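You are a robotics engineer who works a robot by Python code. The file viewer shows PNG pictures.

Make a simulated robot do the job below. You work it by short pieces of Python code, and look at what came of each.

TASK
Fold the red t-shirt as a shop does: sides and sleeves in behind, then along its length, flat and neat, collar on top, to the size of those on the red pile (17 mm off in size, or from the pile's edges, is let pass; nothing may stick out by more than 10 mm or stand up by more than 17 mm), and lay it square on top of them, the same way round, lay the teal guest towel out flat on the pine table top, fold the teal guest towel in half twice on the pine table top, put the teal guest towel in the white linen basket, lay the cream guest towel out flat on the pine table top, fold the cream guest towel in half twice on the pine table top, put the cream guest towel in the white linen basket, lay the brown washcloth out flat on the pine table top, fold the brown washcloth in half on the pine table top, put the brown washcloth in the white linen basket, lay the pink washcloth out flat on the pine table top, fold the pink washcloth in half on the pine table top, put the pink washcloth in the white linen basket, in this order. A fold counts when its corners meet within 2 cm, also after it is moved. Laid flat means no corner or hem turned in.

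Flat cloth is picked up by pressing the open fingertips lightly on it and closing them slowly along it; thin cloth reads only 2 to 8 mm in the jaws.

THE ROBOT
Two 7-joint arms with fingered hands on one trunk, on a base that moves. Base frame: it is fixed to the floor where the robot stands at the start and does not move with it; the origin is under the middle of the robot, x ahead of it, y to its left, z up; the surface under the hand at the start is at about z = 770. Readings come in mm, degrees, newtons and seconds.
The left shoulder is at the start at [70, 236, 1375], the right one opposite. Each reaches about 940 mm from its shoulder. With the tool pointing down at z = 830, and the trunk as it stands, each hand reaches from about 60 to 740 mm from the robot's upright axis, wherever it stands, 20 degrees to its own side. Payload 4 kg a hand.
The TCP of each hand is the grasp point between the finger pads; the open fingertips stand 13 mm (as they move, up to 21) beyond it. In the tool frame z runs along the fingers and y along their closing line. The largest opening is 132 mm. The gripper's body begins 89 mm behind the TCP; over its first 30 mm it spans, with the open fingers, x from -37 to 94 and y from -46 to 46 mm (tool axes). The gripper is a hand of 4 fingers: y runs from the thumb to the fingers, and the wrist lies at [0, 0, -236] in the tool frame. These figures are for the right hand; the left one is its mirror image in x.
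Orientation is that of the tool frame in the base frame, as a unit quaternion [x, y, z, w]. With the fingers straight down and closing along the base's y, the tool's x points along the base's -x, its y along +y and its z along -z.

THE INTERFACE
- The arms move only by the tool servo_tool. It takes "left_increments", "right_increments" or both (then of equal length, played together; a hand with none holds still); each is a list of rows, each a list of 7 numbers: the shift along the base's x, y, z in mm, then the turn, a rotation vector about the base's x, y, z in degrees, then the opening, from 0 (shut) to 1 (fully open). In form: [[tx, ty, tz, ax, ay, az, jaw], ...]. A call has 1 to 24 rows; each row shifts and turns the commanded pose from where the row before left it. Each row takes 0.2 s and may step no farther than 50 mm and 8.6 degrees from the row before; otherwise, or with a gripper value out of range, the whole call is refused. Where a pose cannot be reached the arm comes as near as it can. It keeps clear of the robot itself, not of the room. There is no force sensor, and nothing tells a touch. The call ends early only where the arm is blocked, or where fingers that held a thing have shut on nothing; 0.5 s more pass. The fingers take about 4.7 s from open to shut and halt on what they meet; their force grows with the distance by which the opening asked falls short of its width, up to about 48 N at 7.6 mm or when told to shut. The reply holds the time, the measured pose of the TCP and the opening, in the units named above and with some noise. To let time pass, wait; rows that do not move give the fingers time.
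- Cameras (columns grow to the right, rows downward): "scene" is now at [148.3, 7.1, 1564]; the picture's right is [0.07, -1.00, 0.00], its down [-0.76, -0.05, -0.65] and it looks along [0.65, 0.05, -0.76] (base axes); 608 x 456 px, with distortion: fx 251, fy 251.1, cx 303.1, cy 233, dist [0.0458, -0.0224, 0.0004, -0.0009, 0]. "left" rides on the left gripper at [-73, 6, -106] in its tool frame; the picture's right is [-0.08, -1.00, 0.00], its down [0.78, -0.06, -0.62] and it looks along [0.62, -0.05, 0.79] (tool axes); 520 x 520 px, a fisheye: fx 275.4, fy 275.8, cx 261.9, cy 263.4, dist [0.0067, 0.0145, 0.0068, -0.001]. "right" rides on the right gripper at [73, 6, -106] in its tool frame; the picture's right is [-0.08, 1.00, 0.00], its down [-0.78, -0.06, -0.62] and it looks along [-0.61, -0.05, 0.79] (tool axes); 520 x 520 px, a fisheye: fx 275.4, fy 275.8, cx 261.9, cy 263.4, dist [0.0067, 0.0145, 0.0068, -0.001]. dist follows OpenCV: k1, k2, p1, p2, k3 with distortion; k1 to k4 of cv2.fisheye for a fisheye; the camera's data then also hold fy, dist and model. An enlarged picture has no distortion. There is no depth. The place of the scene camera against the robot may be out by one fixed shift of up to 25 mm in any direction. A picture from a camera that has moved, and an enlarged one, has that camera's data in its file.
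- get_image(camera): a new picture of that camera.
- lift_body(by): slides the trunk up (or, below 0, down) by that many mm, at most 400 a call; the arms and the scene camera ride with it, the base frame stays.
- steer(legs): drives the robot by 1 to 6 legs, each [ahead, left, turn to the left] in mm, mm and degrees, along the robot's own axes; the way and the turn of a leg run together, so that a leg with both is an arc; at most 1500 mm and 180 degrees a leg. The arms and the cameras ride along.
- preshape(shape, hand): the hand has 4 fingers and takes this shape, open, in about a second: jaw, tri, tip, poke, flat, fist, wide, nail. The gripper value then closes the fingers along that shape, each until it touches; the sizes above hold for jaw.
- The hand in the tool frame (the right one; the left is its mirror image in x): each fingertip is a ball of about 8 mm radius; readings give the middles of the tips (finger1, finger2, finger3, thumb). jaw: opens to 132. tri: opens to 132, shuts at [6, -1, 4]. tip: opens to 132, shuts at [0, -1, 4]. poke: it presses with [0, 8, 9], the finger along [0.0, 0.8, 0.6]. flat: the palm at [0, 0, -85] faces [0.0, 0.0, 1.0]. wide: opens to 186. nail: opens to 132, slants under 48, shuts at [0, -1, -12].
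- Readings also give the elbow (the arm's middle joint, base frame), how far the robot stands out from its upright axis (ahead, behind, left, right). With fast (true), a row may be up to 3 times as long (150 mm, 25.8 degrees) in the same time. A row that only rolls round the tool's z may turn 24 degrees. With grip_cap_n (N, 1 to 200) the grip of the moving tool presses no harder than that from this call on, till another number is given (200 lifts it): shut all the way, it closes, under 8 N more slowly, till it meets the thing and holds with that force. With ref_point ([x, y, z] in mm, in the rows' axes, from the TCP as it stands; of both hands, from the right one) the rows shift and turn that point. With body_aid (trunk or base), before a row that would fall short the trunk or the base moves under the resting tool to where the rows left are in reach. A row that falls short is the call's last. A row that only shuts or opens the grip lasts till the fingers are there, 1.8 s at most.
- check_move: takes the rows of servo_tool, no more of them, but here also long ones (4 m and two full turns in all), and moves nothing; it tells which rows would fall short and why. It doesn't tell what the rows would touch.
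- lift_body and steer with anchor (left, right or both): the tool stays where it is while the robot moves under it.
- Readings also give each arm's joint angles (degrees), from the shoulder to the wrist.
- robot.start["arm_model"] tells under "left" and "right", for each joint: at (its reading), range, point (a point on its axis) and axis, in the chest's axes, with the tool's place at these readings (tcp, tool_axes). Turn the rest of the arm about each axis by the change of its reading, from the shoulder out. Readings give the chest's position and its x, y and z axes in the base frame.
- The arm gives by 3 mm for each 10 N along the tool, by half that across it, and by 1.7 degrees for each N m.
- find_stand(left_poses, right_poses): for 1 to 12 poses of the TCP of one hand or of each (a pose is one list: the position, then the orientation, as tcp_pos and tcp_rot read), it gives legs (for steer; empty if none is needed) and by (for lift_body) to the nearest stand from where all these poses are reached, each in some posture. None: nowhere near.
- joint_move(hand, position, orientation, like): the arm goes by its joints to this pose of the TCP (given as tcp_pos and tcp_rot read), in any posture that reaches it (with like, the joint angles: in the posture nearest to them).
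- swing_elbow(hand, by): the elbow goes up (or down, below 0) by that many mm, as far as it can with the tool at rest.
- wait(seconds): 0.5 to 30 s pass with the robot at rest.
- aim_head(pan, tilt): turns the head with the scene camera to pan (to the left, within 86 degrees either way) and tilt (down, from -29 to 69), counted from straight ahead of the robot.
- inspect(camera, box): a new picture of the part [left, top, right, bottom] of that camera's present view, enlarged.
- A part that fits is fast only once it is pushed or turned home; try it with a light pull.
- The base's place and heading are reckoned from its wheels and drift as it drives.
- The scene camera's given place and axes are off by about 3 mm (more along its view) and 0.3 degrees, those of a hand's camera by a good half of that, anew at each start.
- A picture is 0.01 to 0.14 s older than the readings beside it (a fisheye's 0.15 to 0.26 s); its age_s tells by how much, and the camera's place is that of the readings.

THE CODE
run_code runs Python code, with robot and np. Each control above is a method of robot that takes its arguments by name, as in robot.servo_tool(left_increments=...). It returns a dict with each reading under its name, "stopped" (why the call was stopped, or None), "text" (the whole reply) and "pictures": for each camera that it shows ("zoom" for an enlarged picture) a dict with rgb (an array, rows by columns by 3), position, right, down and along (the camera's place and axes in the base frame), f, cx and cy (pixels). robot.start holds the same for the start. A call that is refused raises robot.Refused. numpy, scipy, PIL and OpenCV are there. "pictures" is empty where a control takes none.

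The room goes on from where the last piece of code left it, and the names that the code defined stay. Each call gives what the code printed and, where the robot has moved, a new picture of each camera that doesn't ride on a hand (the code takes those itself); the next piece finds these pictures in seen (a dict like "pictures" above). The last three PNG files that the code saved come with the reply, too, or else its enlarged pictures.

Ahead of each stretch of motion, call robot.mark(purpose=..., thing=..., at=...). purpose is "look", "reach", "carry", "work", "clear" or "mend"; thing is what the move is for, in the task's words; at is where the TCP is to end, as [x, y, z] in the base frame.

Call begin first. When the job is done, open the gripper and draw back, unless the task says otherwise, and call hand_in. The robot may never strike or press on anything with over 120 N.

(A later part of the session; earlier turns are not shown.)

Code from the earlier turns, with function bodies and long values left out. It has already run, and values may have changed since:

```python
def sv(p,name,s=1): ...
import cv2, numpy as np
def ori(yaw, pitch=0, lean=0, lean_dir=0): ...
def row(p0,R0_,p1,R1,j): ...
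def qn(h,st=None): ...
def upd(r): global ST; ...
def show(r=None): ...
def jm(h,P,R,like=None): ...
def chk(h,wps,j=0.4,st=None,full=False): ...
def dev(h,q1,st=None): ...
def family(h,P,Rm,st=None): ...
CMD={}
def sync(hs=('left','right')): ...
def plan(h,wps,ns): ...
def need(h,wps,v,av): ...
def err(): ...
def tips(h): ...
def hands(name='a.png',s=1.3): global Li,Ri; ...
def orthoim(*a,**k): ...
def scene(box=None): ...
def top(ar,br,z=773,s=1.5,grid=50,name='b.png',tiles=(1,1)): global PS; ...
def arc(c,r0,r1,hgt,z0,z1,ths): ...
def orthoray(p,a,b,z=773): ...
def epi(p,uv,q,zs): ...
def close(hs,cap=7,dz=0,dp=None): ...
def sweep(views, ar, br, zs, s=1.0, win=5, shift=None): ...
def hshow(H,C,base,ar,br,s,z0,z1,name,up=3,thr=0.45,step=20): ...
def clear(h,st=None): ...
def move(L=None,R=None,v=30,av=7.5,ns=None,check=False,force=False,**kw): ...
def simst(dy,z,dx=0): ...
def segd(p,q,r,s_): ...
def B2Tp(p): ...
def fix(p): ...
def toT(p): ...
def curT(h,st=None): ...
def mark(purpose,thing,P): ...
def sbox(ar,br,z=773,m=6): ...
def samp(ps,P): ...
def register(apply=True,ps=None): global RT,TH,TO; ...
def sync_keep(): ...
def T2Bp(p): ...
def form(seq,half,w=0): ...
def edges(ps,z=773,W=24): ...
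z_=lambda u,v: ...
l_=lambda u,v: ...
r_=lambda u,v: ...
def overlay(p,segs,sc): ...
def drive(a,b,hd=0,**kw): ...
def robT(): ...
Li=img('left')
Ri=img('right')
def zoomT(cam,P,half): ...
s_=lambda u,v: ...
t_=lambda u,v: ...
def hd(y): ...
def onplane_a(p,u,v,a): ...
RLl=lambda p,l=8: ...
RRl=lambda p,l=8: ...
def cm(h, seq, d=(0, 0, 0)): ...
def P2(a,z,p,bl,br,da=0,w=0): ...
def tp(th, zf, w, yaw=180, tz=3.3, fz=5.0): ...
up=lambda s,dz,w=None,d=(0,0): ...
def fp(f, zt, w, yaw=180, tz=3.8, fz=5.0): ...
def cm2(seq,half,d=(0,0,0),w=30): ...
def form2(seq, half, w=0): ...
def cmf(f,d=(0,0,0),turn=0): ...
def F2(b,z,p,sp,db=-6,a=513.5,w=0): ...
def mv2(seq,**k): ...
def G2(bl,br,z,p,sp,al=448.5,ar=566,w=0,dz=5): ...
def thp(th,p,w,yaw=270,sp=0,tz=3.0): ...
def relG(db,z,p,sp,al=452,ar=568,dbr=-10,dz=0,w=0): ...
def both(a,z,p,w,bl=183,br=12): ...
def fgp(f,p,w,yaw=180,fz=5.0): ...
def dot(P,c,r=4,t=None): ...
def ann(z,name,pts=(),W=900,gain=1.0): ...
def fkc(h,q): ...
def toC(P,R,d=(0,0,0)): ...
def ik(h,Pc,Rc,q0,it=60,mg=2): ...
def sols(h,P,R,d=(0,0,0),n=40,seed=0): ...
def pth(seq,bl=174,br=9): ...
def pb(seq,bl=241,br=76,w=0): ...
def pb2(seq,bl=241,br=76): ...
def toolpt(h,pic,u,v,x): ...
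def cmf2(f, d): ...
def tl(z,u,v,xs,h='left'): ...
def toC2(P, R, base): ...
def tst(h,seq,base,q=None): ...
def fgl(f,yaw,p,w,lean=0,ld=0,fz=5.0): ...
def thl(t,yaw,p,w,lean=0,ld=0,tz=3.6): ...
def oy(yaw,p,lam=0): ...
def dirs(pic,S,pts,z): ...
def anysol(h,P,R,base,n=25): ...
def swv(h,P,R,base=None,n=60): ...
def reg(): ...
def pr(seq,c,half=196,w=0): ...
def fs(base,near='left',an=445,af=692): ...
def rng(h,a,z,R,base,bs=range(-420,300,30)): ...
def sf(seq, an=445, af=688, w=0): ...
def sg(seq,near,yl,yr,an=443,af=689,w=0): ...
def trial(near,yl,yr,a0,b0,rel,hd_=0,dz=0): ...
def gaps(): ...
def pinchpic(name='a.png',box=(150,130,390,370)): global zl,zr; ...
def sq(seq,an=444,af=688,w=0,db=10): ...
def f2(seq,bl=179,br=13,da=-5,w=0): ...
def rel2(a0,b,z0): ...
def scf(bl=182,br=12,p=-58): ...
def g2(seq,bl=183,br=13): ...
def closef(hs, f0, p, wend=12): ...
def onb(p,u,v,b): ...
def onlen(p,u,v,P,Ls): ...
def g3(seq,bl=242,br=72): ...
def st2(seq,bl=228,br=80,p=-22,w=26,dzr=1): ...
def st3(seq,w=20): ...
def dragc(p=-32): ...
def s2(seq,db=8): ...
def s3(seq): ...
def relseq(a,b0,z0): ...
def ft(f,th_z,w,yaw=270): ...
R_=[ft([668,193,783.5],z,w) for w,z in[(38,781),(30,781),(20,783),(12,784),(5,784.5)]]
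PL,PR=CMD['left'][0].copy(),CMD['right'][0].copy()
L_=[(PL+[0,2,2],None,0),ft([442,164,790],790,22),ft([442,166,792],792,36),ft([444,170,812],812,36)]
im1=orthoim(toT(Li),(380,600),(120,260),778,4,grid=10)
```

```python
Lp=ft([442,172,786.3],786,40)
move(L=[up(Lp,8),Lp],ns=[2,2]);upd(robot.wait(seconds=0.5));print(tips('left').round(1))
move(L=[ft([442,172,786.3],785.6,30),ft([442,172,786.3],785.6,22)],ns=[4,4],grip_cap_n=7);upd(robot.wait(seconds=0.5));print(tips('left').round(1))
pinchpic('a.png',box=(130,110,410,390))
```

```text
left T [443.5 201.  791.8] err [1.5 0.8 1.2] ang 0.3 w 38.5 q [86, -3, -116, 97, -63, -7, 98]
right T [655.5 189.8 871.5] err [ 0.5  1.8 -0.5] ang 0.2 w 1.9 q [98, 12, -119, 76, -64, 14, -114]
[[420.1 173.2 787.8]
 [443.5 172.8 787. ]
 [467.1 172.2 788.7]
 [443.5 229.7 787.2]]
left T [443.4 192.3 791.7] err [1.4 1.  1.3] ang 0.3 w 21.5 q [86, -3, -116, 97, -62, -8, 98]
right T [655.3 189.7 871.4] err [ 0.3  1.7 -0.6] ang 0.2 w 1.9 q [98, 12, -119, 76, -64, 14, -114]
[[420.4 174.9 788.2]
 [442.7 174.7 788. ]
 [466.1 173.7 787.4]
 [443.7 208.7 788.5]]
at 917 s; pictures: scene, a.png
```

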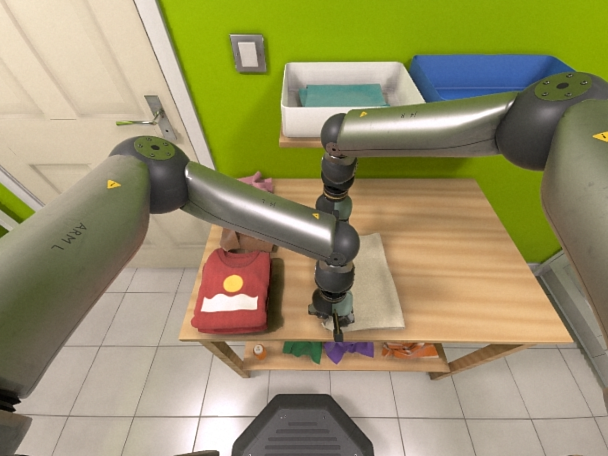

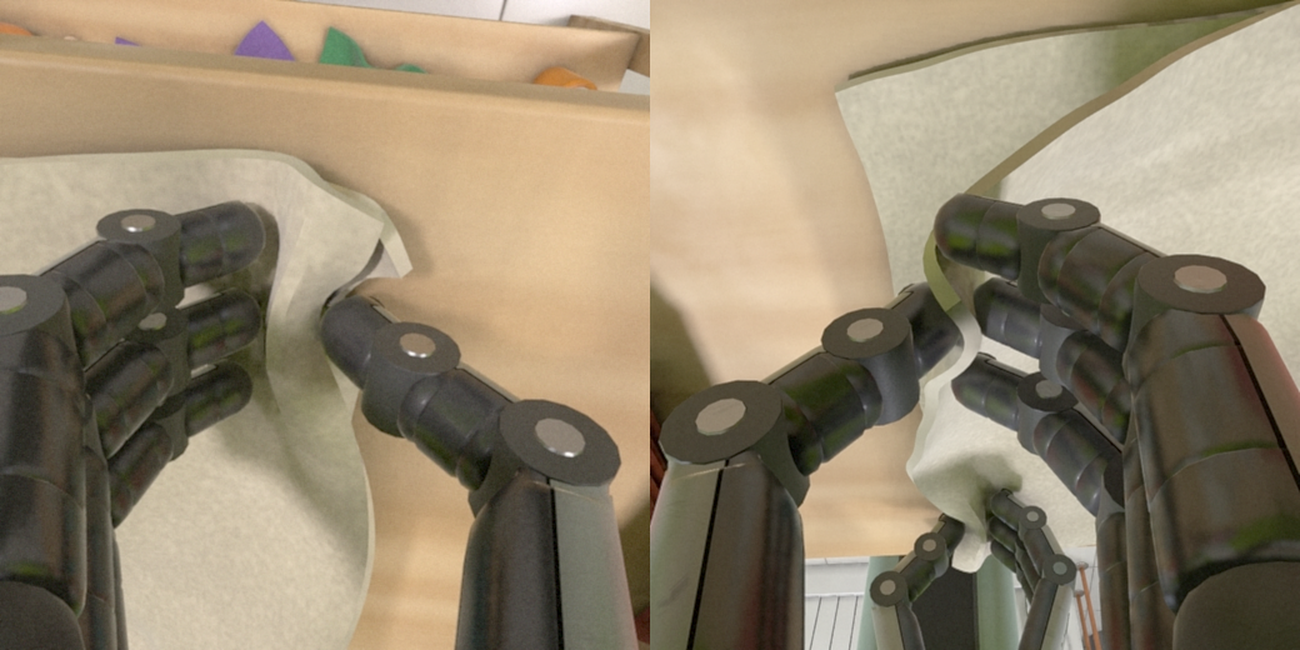

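```python
L_=[ft([442,174,788],788,40),ft([444,178,812],812,40),thl([505,250,800],270,18,42)]
R_=[(np.array([655,188,872]),ori(270,0),0),(np.array([650,175,890]),ori(270,3),0),(np.array([642,155,915]),ori(270,6),0)]
print(cmf(dict(L=L_+[thl([525,245,789],270,18,42),thl([525,195,790],270,18,42)],R=R_+R_[-1:]*2)))
move(L=L_,R=R_,ns=[4,3,4]);upd(robot.wait(seconds=0.5))
print(gaps());hands('a.png');ann(scene(sbox((390,720),(100,280),800)),'b.png',W=700)
zr=zoomT('right',[520,215,790],70);ann(zr,'c.png',[([a,215,777],'red',str(a)) for a in(420,460,500,520,540,560)],W=900,gain=1.2)
```

```text
ok
left T [507.6 224.8 814.2] err [2.6 2.3 1.5] ang 0.4 w 41.1 q [86, 16, -114, 101, -48, -6, 81]
right T [642.2 158.  914.8] err [ 0.2  3.  -0.2] ang 0.2 w 1.9 q [103, 13, -120, 82, -71, 14, -112]
[np.float64(42.3), np.float64(2.0)]
at 920 s; pictures: scene, a.png, b.png, c.png
```

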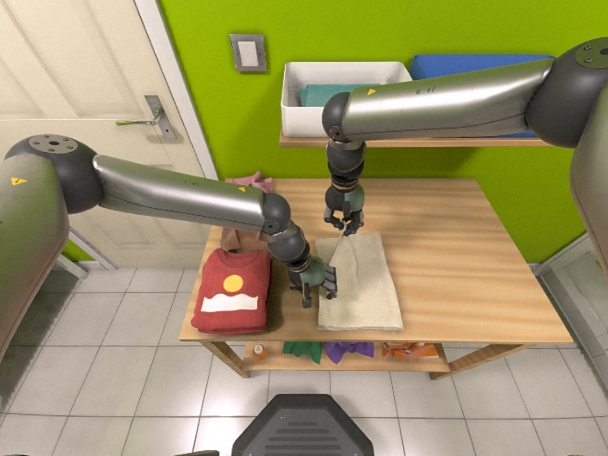

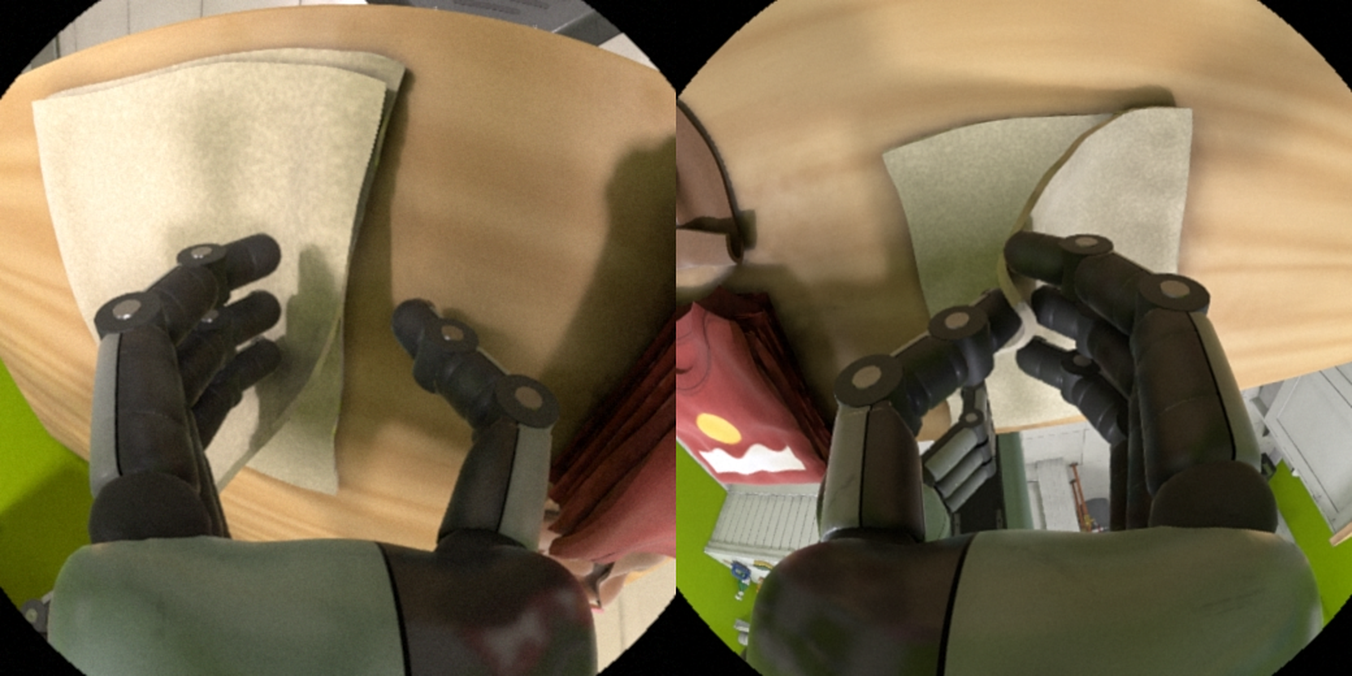

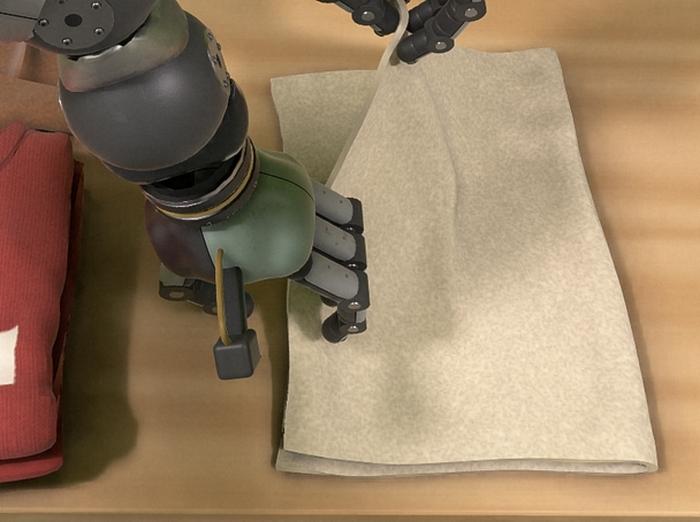

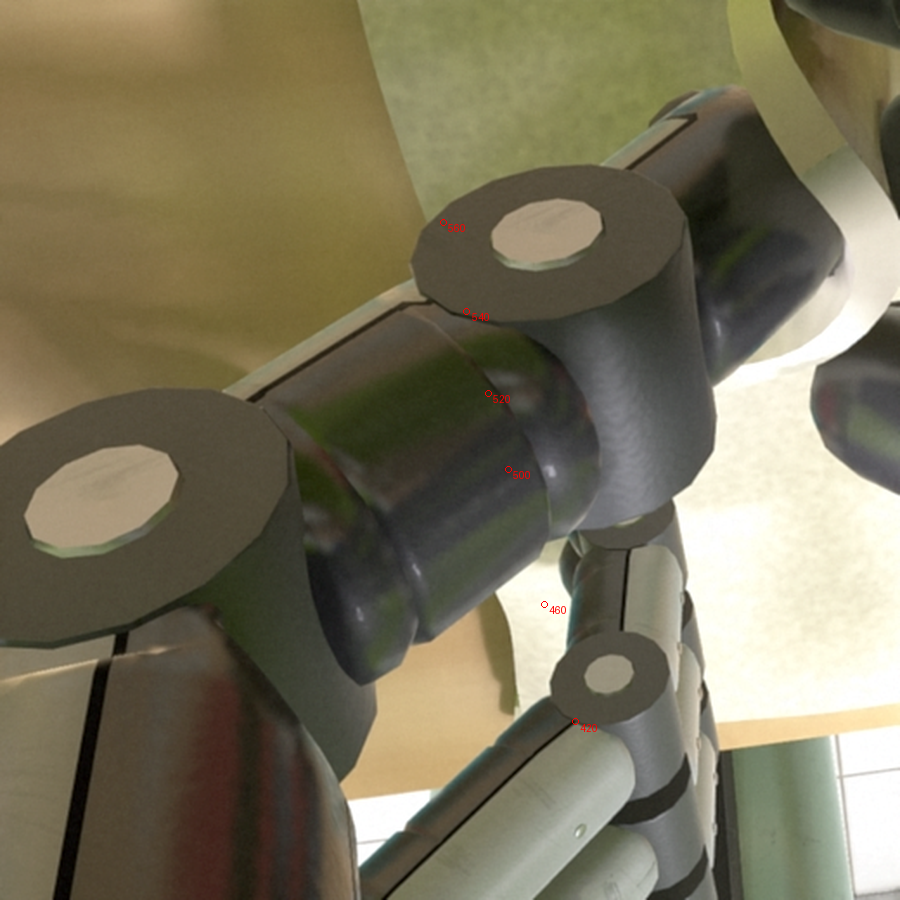

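```python
R_=[(np.array([612,112,930]),ori(270,10),0)]
L_=[thl([515,243,792],270,18,42)]
print(cmf(dict(L=L_+[thl([520,195,790],270,18,42)],R=R_*2)))
move(L=L_,R=R_,ns=[4]);upd(robot.wait(seconds=0.5))
print(gaps());hands('a.png');zs=scene(sbox((390,720),(100,280),800));ann(zs,'b.png',W=700)
zl=zoomT('left',[510,205,790],90);ann(zl,'c.png',[([a,b,778],'red',f'{a},{b}') for a in(440,480,520,560) for b in(180,210)],W=900,gain=1.2)
```

```text
ok
left T [516.  217.7 805.7] err [1.  2.1 1. ] ang 0.3 w 41.4 q [86, 14, -115, 98, -46, -5, 80]
right T [612.3 114.5 929.5] err [ 0.3  2.5 -0.5] ang 0.2 w 1.9 q [106, 19, -120, 92, -74, 11, -110]
[np.float64(42.3), np.float64(2.0)]
at 923 s; pictures: scene, a.png, b.png, c.png
```

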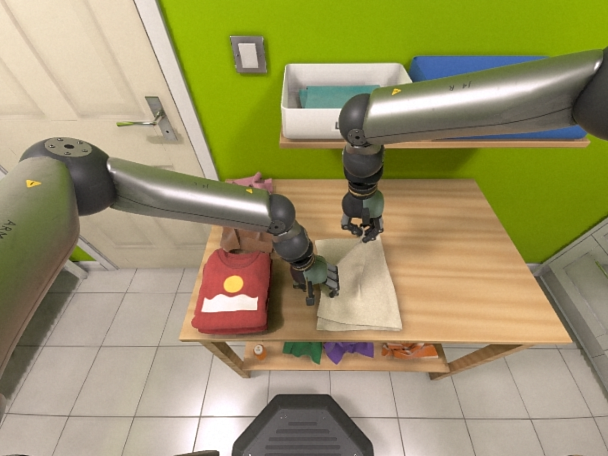

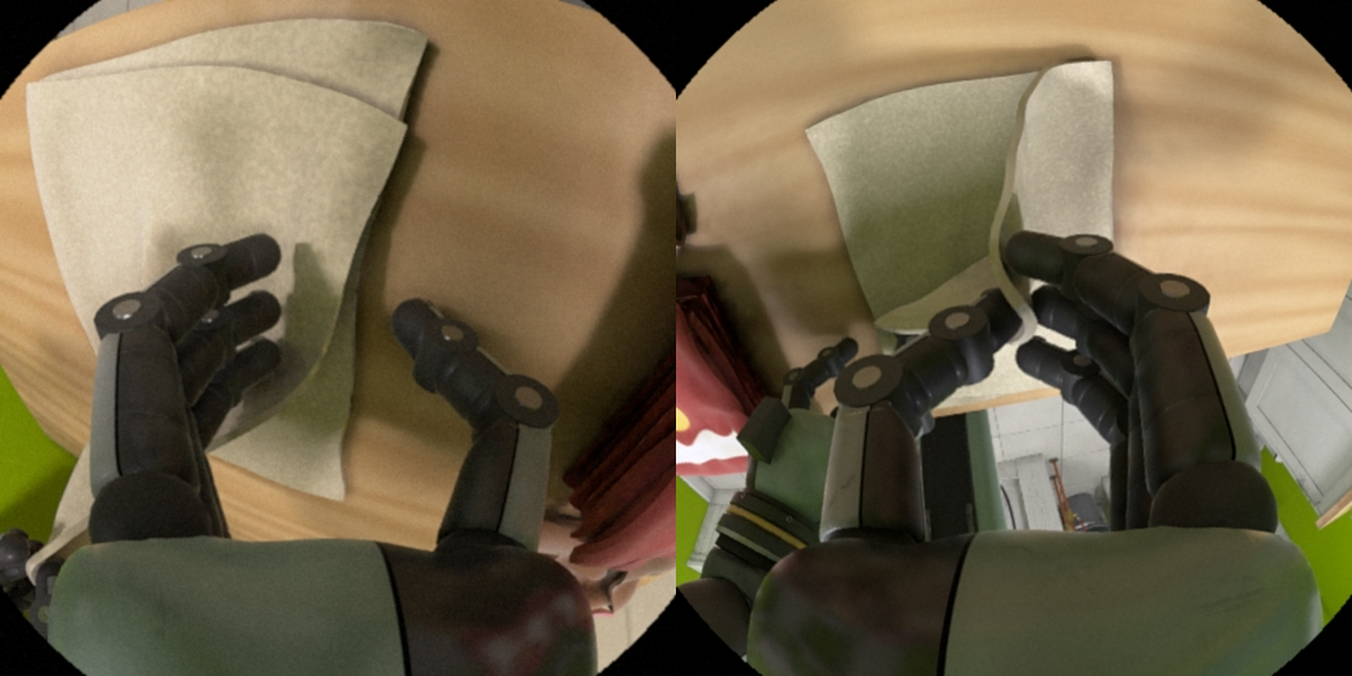

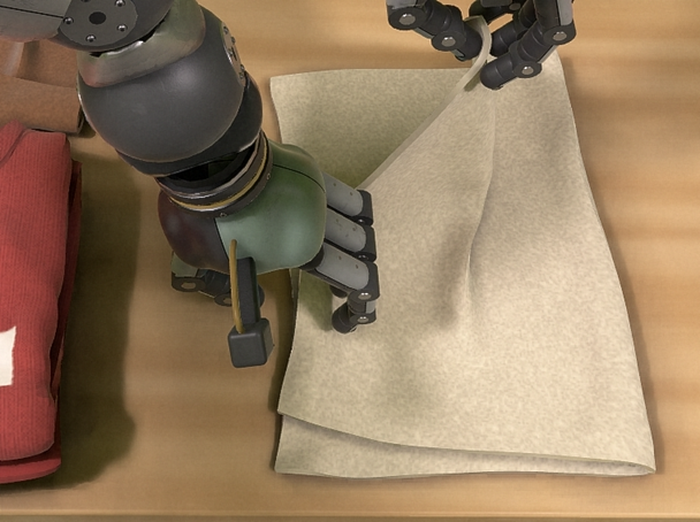

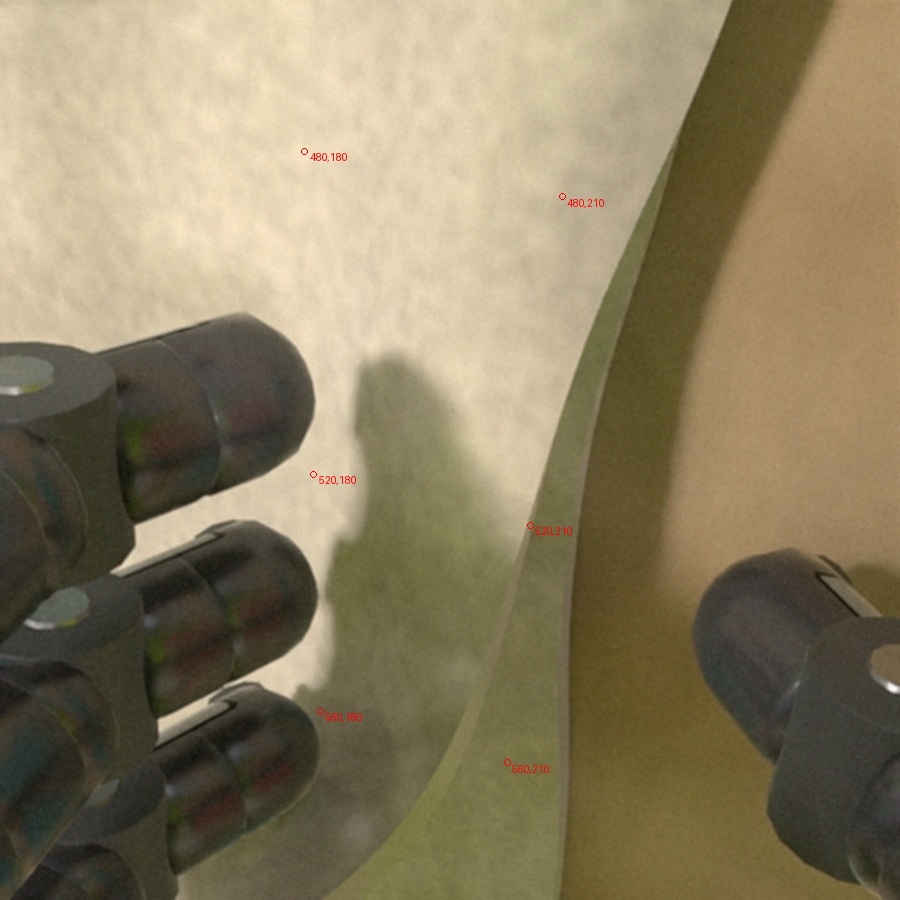

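```python
im1=orthoim(toT(Li),(390,560),(120,260),779,4,grid=10);sv(im1,'c.png')
f=dict(L=[(np.array([490,212,835]),ori(245,8),40),(np.array([458,200,822]),ori(188,0),38)])
print(cmf(f));move(**f,v=35);upd(robot.wait(seconds=0.5))
hands('a.png');im1=orthoim(toT(Li),(390,560),(120,260),779,4,grid=10);sv(im1,'b.png');show()
```

```text
ok
left T [459.6 200.7 824.2] err [1.6 0.7 2.2] ang 0.6 w 38.9 q [100, -9, -126, 98, -52, 5, 23]
right T [612.4 114.  929.5] err [ 0.4  2.  -0.5] ang 0.2 w 1.9 q [106, 19, -120, 92, -74, 11, -110]
t 926.2 stopped None base [70.2, 269.5, -1.2] chest [75.6, 266.6, 1270.7]
left T [459.5 201.2 823.4] y [-0.99, -0.14, 0.01] z [-0.01, 0.0, -1.0] w 38.9 q [99.6, -8.8, -125.8, 98.2, -51.9, 4.8, 23.3] elb [ 469.2  430.1 1309.9]
right T [612.5 114.1 929.5] y [0.0, -0.99, 0.17] z [0.0, -0.17, -0.99] w 1.9 q [105.9, 18.6, -120.2, 91.5, -74.2, 11.0, -109.6] elb [ 464.3  -48.2 1348.2]
at 926 s; pictures: scene, c.png, a.png, b.png
```

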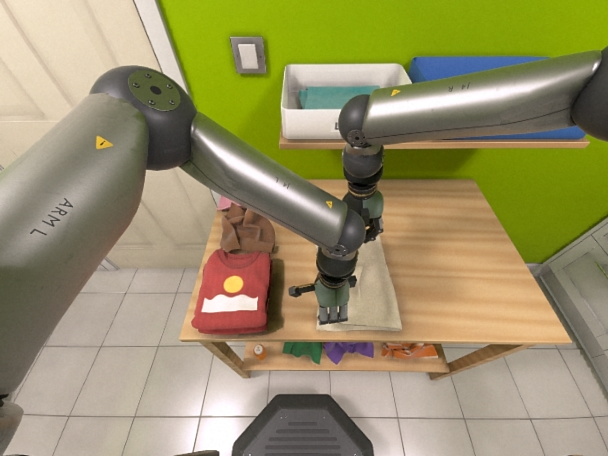

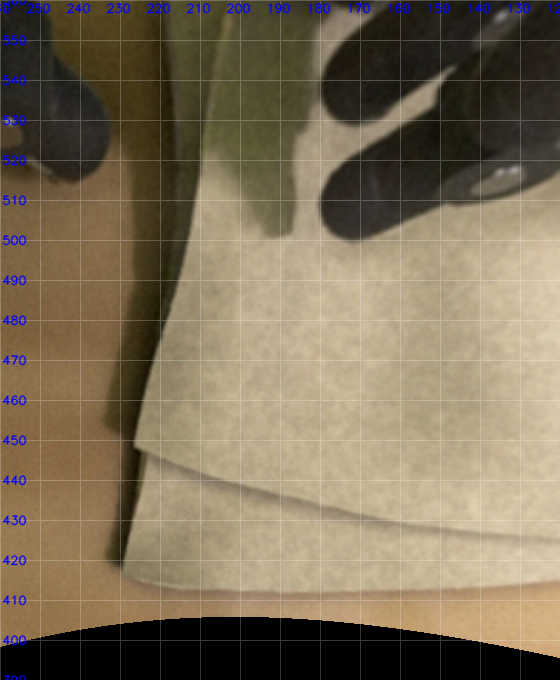

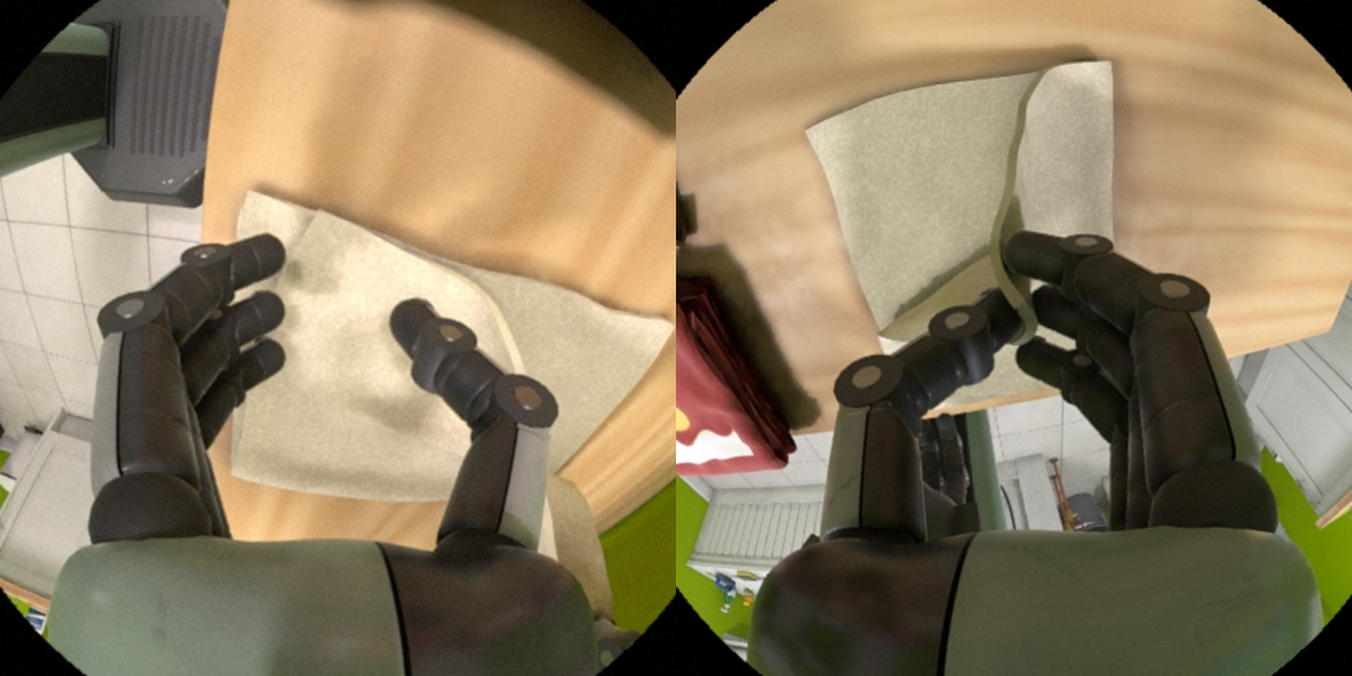

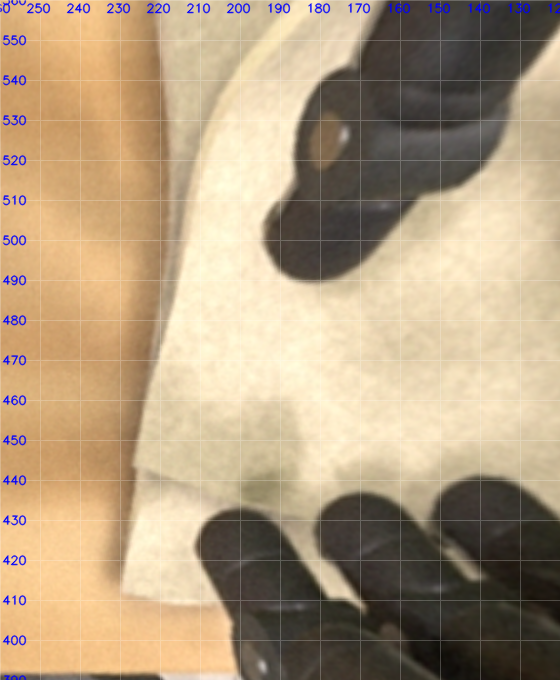

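```python
yw=164;n_=np.array([np.cos(np.radians(yw)),np.sin(np.radians(yw)),0])
TH=np.array([434.5,203,0])-n_*43+[0,0,784.8]
def tq(w,zf): return tp(TH,zf,w,yw)
move(L=[up(tq(38,785),10),tq(38,785)],ns=[4,2]);upd(robot.wait(seconds=0.5));print(tips('left').round(1))
move(L=[tq(30,784.8),tq(20,784.8)],ns=[3,4],grip_cap_n=7);upd(robot.wait(seconds=0.5));print(tips('left').round(1))
pinchpic('a.png',box=(130,110,410,390))
```

```text
left T [451.3 199.8 792.2] err [2.3 0.9 3.1] ang 0.1 w 38.9 q [93, -9, -125, 94, -54, 3, -4]
right T [612.3 114.2 929.1] err [ 0.3  2.2 -0.9] ang 0.1 w 1.9 q [106, 18, -120, 92, -74, 11, -110]
[[431.6 228.8 788. ]
 [425.3 207.1 787.6]
 [418.  185.5 788.1]
 [478.9 191.5 787.8]]
left T [459.4 197.3 791.4] err [1.7 1.  2.4] ang 0.1 w 20.0 q [93, -9, -125, 92, -54, 4, -6]
right T [612.5 114.1 929.5] err [ 0.5  2.1 -0.5] ang 0.2 w 1.9 q [106, 19, -120, 92, -74, 11, -110]
[[449.3 223.1 788.3]
 [444.2 202.6 787.2]
 [436.3 179.6 786.8]
 [474.  192.9 788.9]]
at 931 s; pictures: scene, a.png
```

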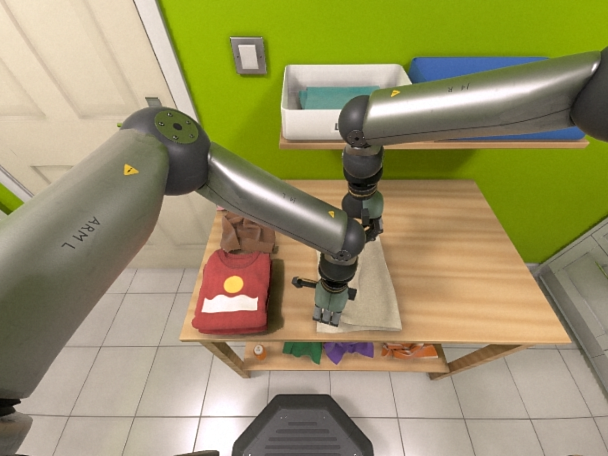

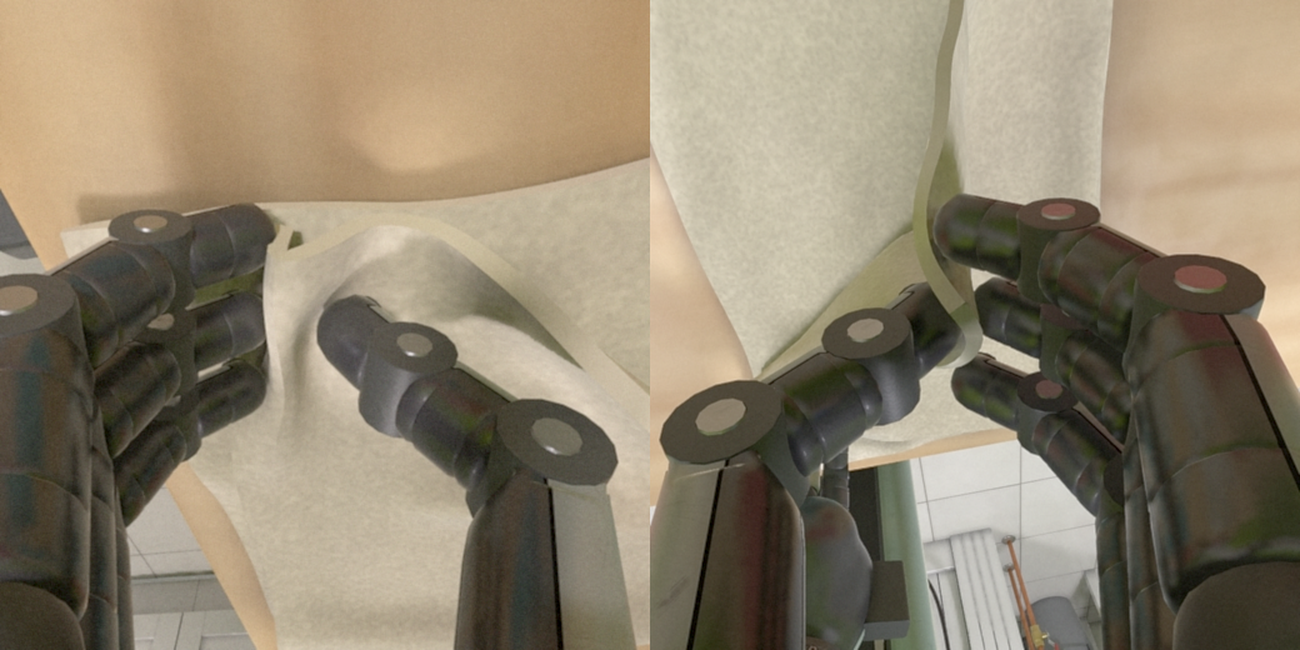

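```python
s=tq(6,785.3)
move(L=[tq(13,785),(s[0],s[1],0)],ns=[3,4],grip_cap_n=7)
for i in range(4):
    w0=np.array(gaps());upd(robot.wait(seconds=0.6))
    if max(abs(np.array(gaps())-w0))<0.8: break
print(gaps());pinchpic('b.png',box=(130,110,410,390))
P=CMD['left'][0].copy()
move(L=[(P+[0,0,3],None,0)],ns=[2]);upd(robot.wait(seconds=0.5));print(gaps())
move(L=[(P+[-8,-4,25],None,0)],ns=[3]);print(gaps());pinchpic('a.png',box=(130,110,410,390))
```

```text
left T [465.7 195.4 791.7] err [1.1 1.  2.5] ang 0.3 w 10.0 q [92, -10, -126, 87, -55, 10, -9]
right T [612.3 113.8 929.5] err [ 0.3  1.8 -0.5] ang 0.2 w 1.9 q [106, 19, -120, 92, -74, 11, -110]
[np.float64(6.9), np.float64(2.0)]
left T [466.7 195.4 793.7] err [2.1 1.  1.5] ang 0.3 w 10.0 q [93, -10, -125, 87, -55, 10, -8]
right T [612.3 114.  929.5] err [ 0.3  2.  -0.5] ang 0.2 w 1.9 q [106, 19, -120, 92, -74, 11, -110]
[np.float64(6.9), np.float64(2.0)]
left T [458.5 192.1 815.8] err [1.9 1.7 1.6] ang 0.3 w 9.6 q [95, -10, -123, 90, -57, 10, -6]
right T [612.3 114.  929.5] err [ 0.3  2.  -0.5] ang 0.2 w 1.9 q [106, 19, -120, 92, -74, 11, -110]
[np.float64(5.8), np.float64(2.0)]
at 936 s; pictures: scene, b.png, a.png
```

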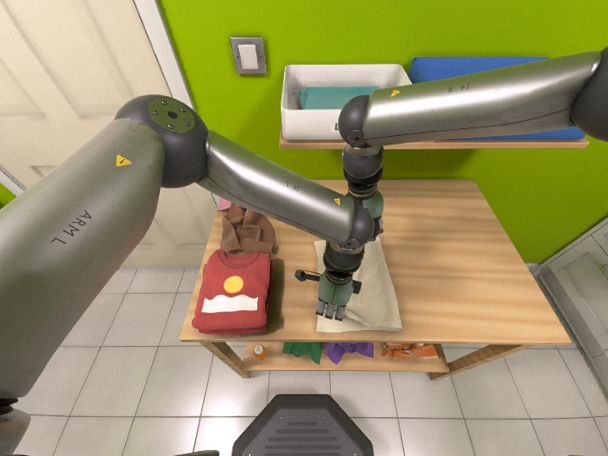

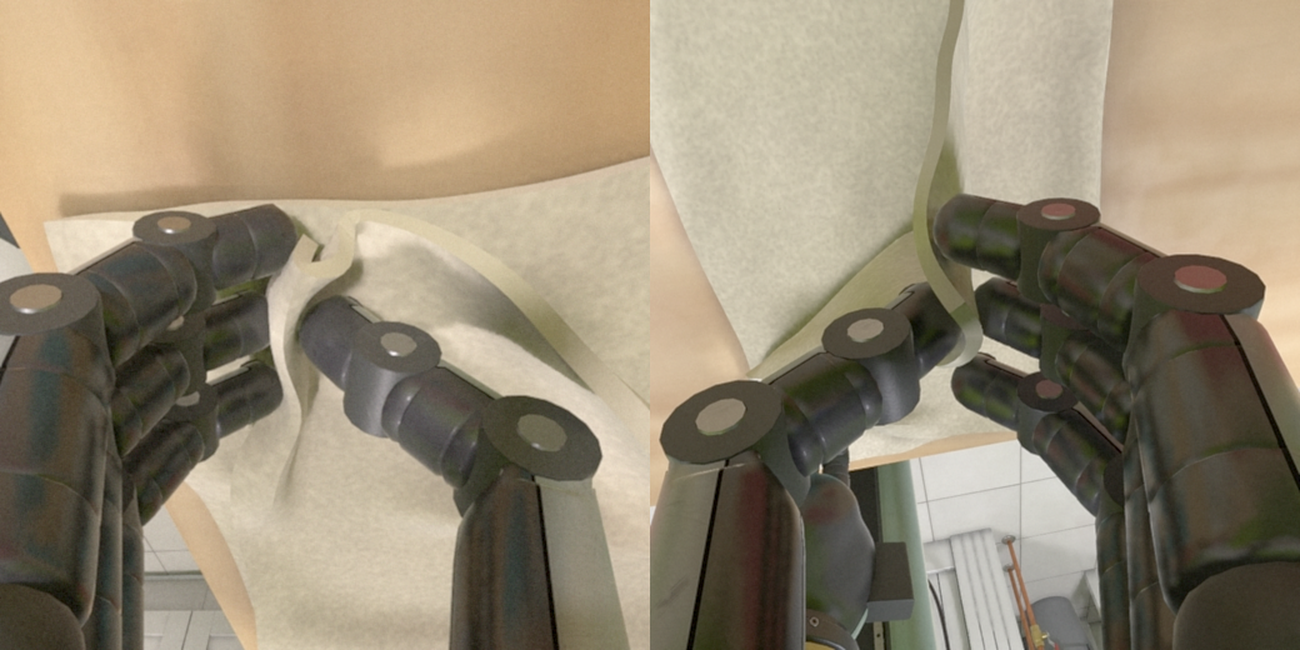

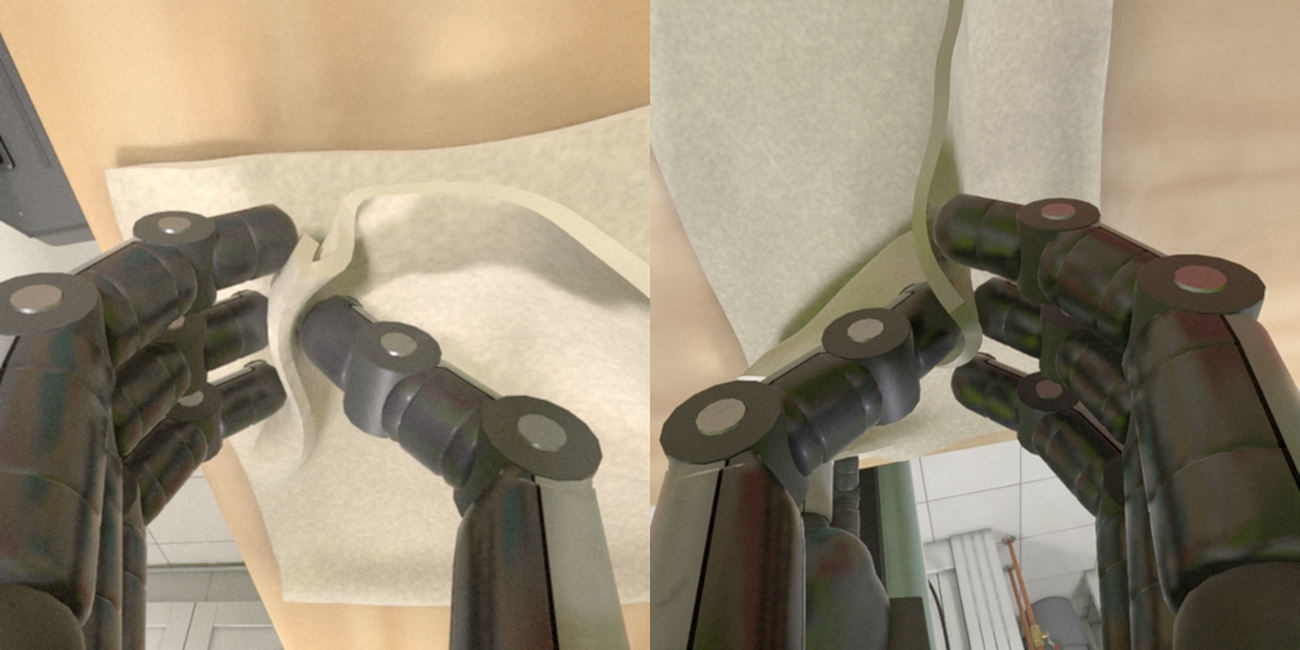

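```python
def s4(seq): return dict(L=[(np.array([an,b,z]),ori(180,0,ln,270),0) for an,b,z,ln,af,bf,zf in seq],R=[(np.array([af,bf,zf]),ori(270,ln),0) for an,b,z,ln,af,bf,zf in seq])
f=s4([(440,150,868,8,636,110,915),(428,75,922,22,646,60,935),(424,5,945,32,646,2,948),(428,0,900,30,652,2,900),(434,58,878,18,659,60,878),(439,104,872,8,665,105,874)])
print(cmf(f));move(**f,v=24)
upd(robot.wait(seconds=0.5))
print(gaps());hands('a2.png')
top((380,740),(-60,260),777,3,grid=20,name='b.png',tiles=(1,1))
im1=orthoim(toT(Li),(380,520),(-60,240),778,3.5,grid=10);im2=orthoim(toT(Ri),(600,740),(-60,240),778,3.5,grid=10)
sv(np.vstack([im2,im1]),'c.png')
```

```text
ok
left T [441.3 104.5 873.6] err [2.3 0.5 1.6] ang 0.3 w 4.1 q [97, -12, -112, 94, -58, 3, 16]
right T [665.9 106.5 873. ] err [ 0.9  1.5 -1. ] ang 0.2 w 2.2 q [100, 14, -126, 75, -67, 14, -118]
[np.float64(4.9), np.float64(2.0)]
at 941 s; pictures: scene, a2.png, b.png, c.png
```

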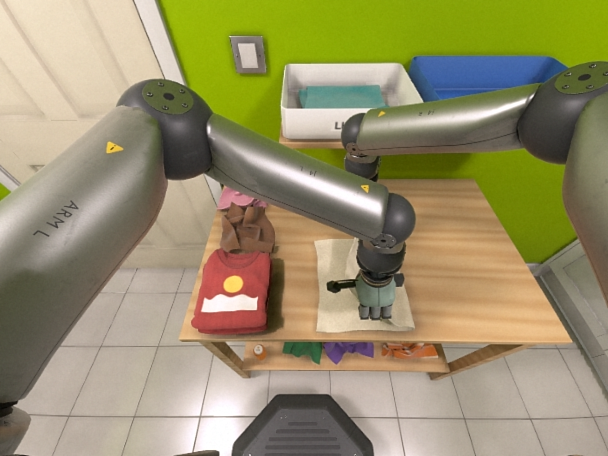

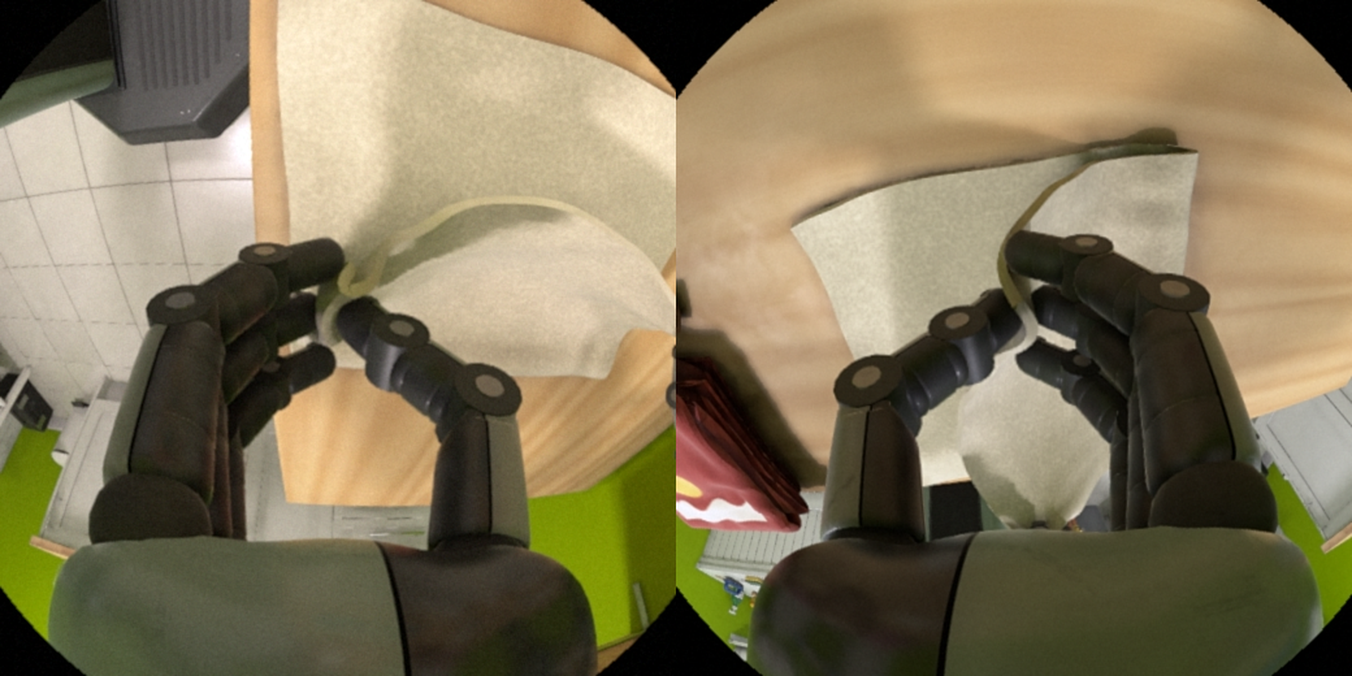

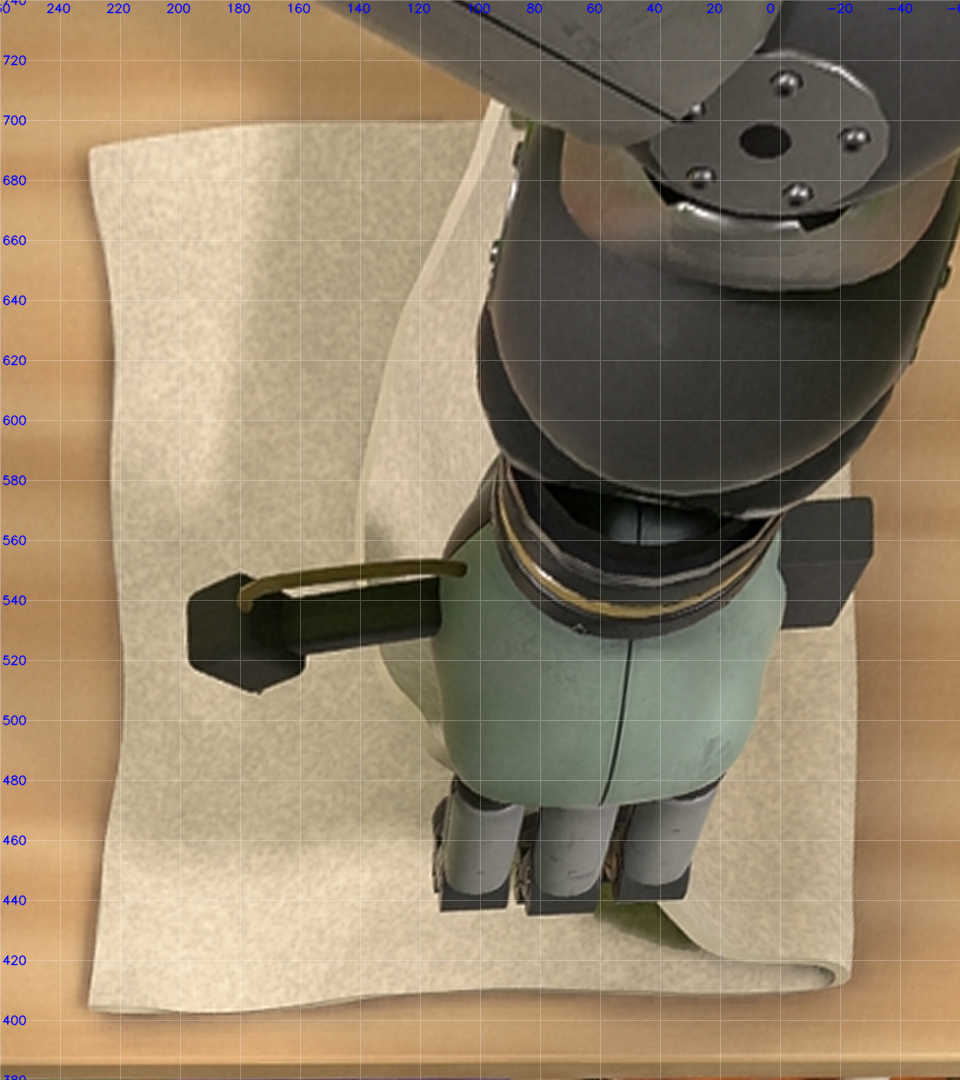

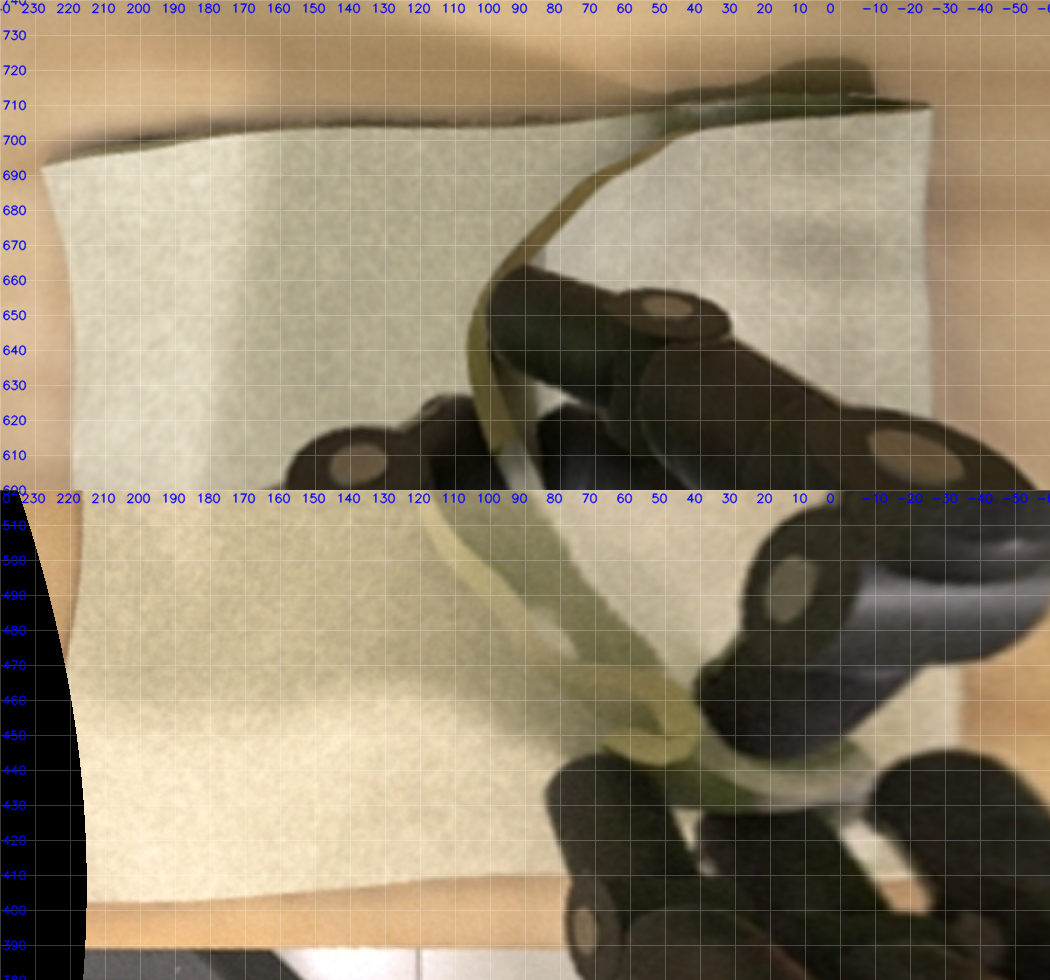

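```python
f=s4([(433,152,840,4,663,148,840),(429,180,812,0,662,174,812),(428,192,797,0,662,184,797)])
f['R']=[(P,ori(270,10),0) for P,R,w in f['R']]
print(cmf(f));move(**f,v=14)
upd(robot.wait(seconds=0.5))
print(gaps());hands('a2.png')
top((380,740),(-60,260),777,3,grid=20,name='b.png',tiles=(1,1))
im1=orthoim(toT(Li),(380,560),(-40,260),779,3.5,grid=10);im2=orthoim(toT(Ri),(580,740),(-40,260),779,3.5,grid=10)
sv(np.vstack([im2,im1]),'c.png')
```

```text
ok
left T [429.7 193.9 798.7] err [1.7 1.9 1.7] ang 0.3 w 4.1 q [92, -8, -122, 98, -58, -2, 15]
right T [662.3 186.4 796.1] err [ 0.3  2.4 -0.9] ang 0.2 w 2.2 q [89, -1, -128, 59, -65, 14, -116]
[np.float64(4.9), np.float64(2.0)]
at 944 s; pictures: scene, a2.png, b.png, c.png
```

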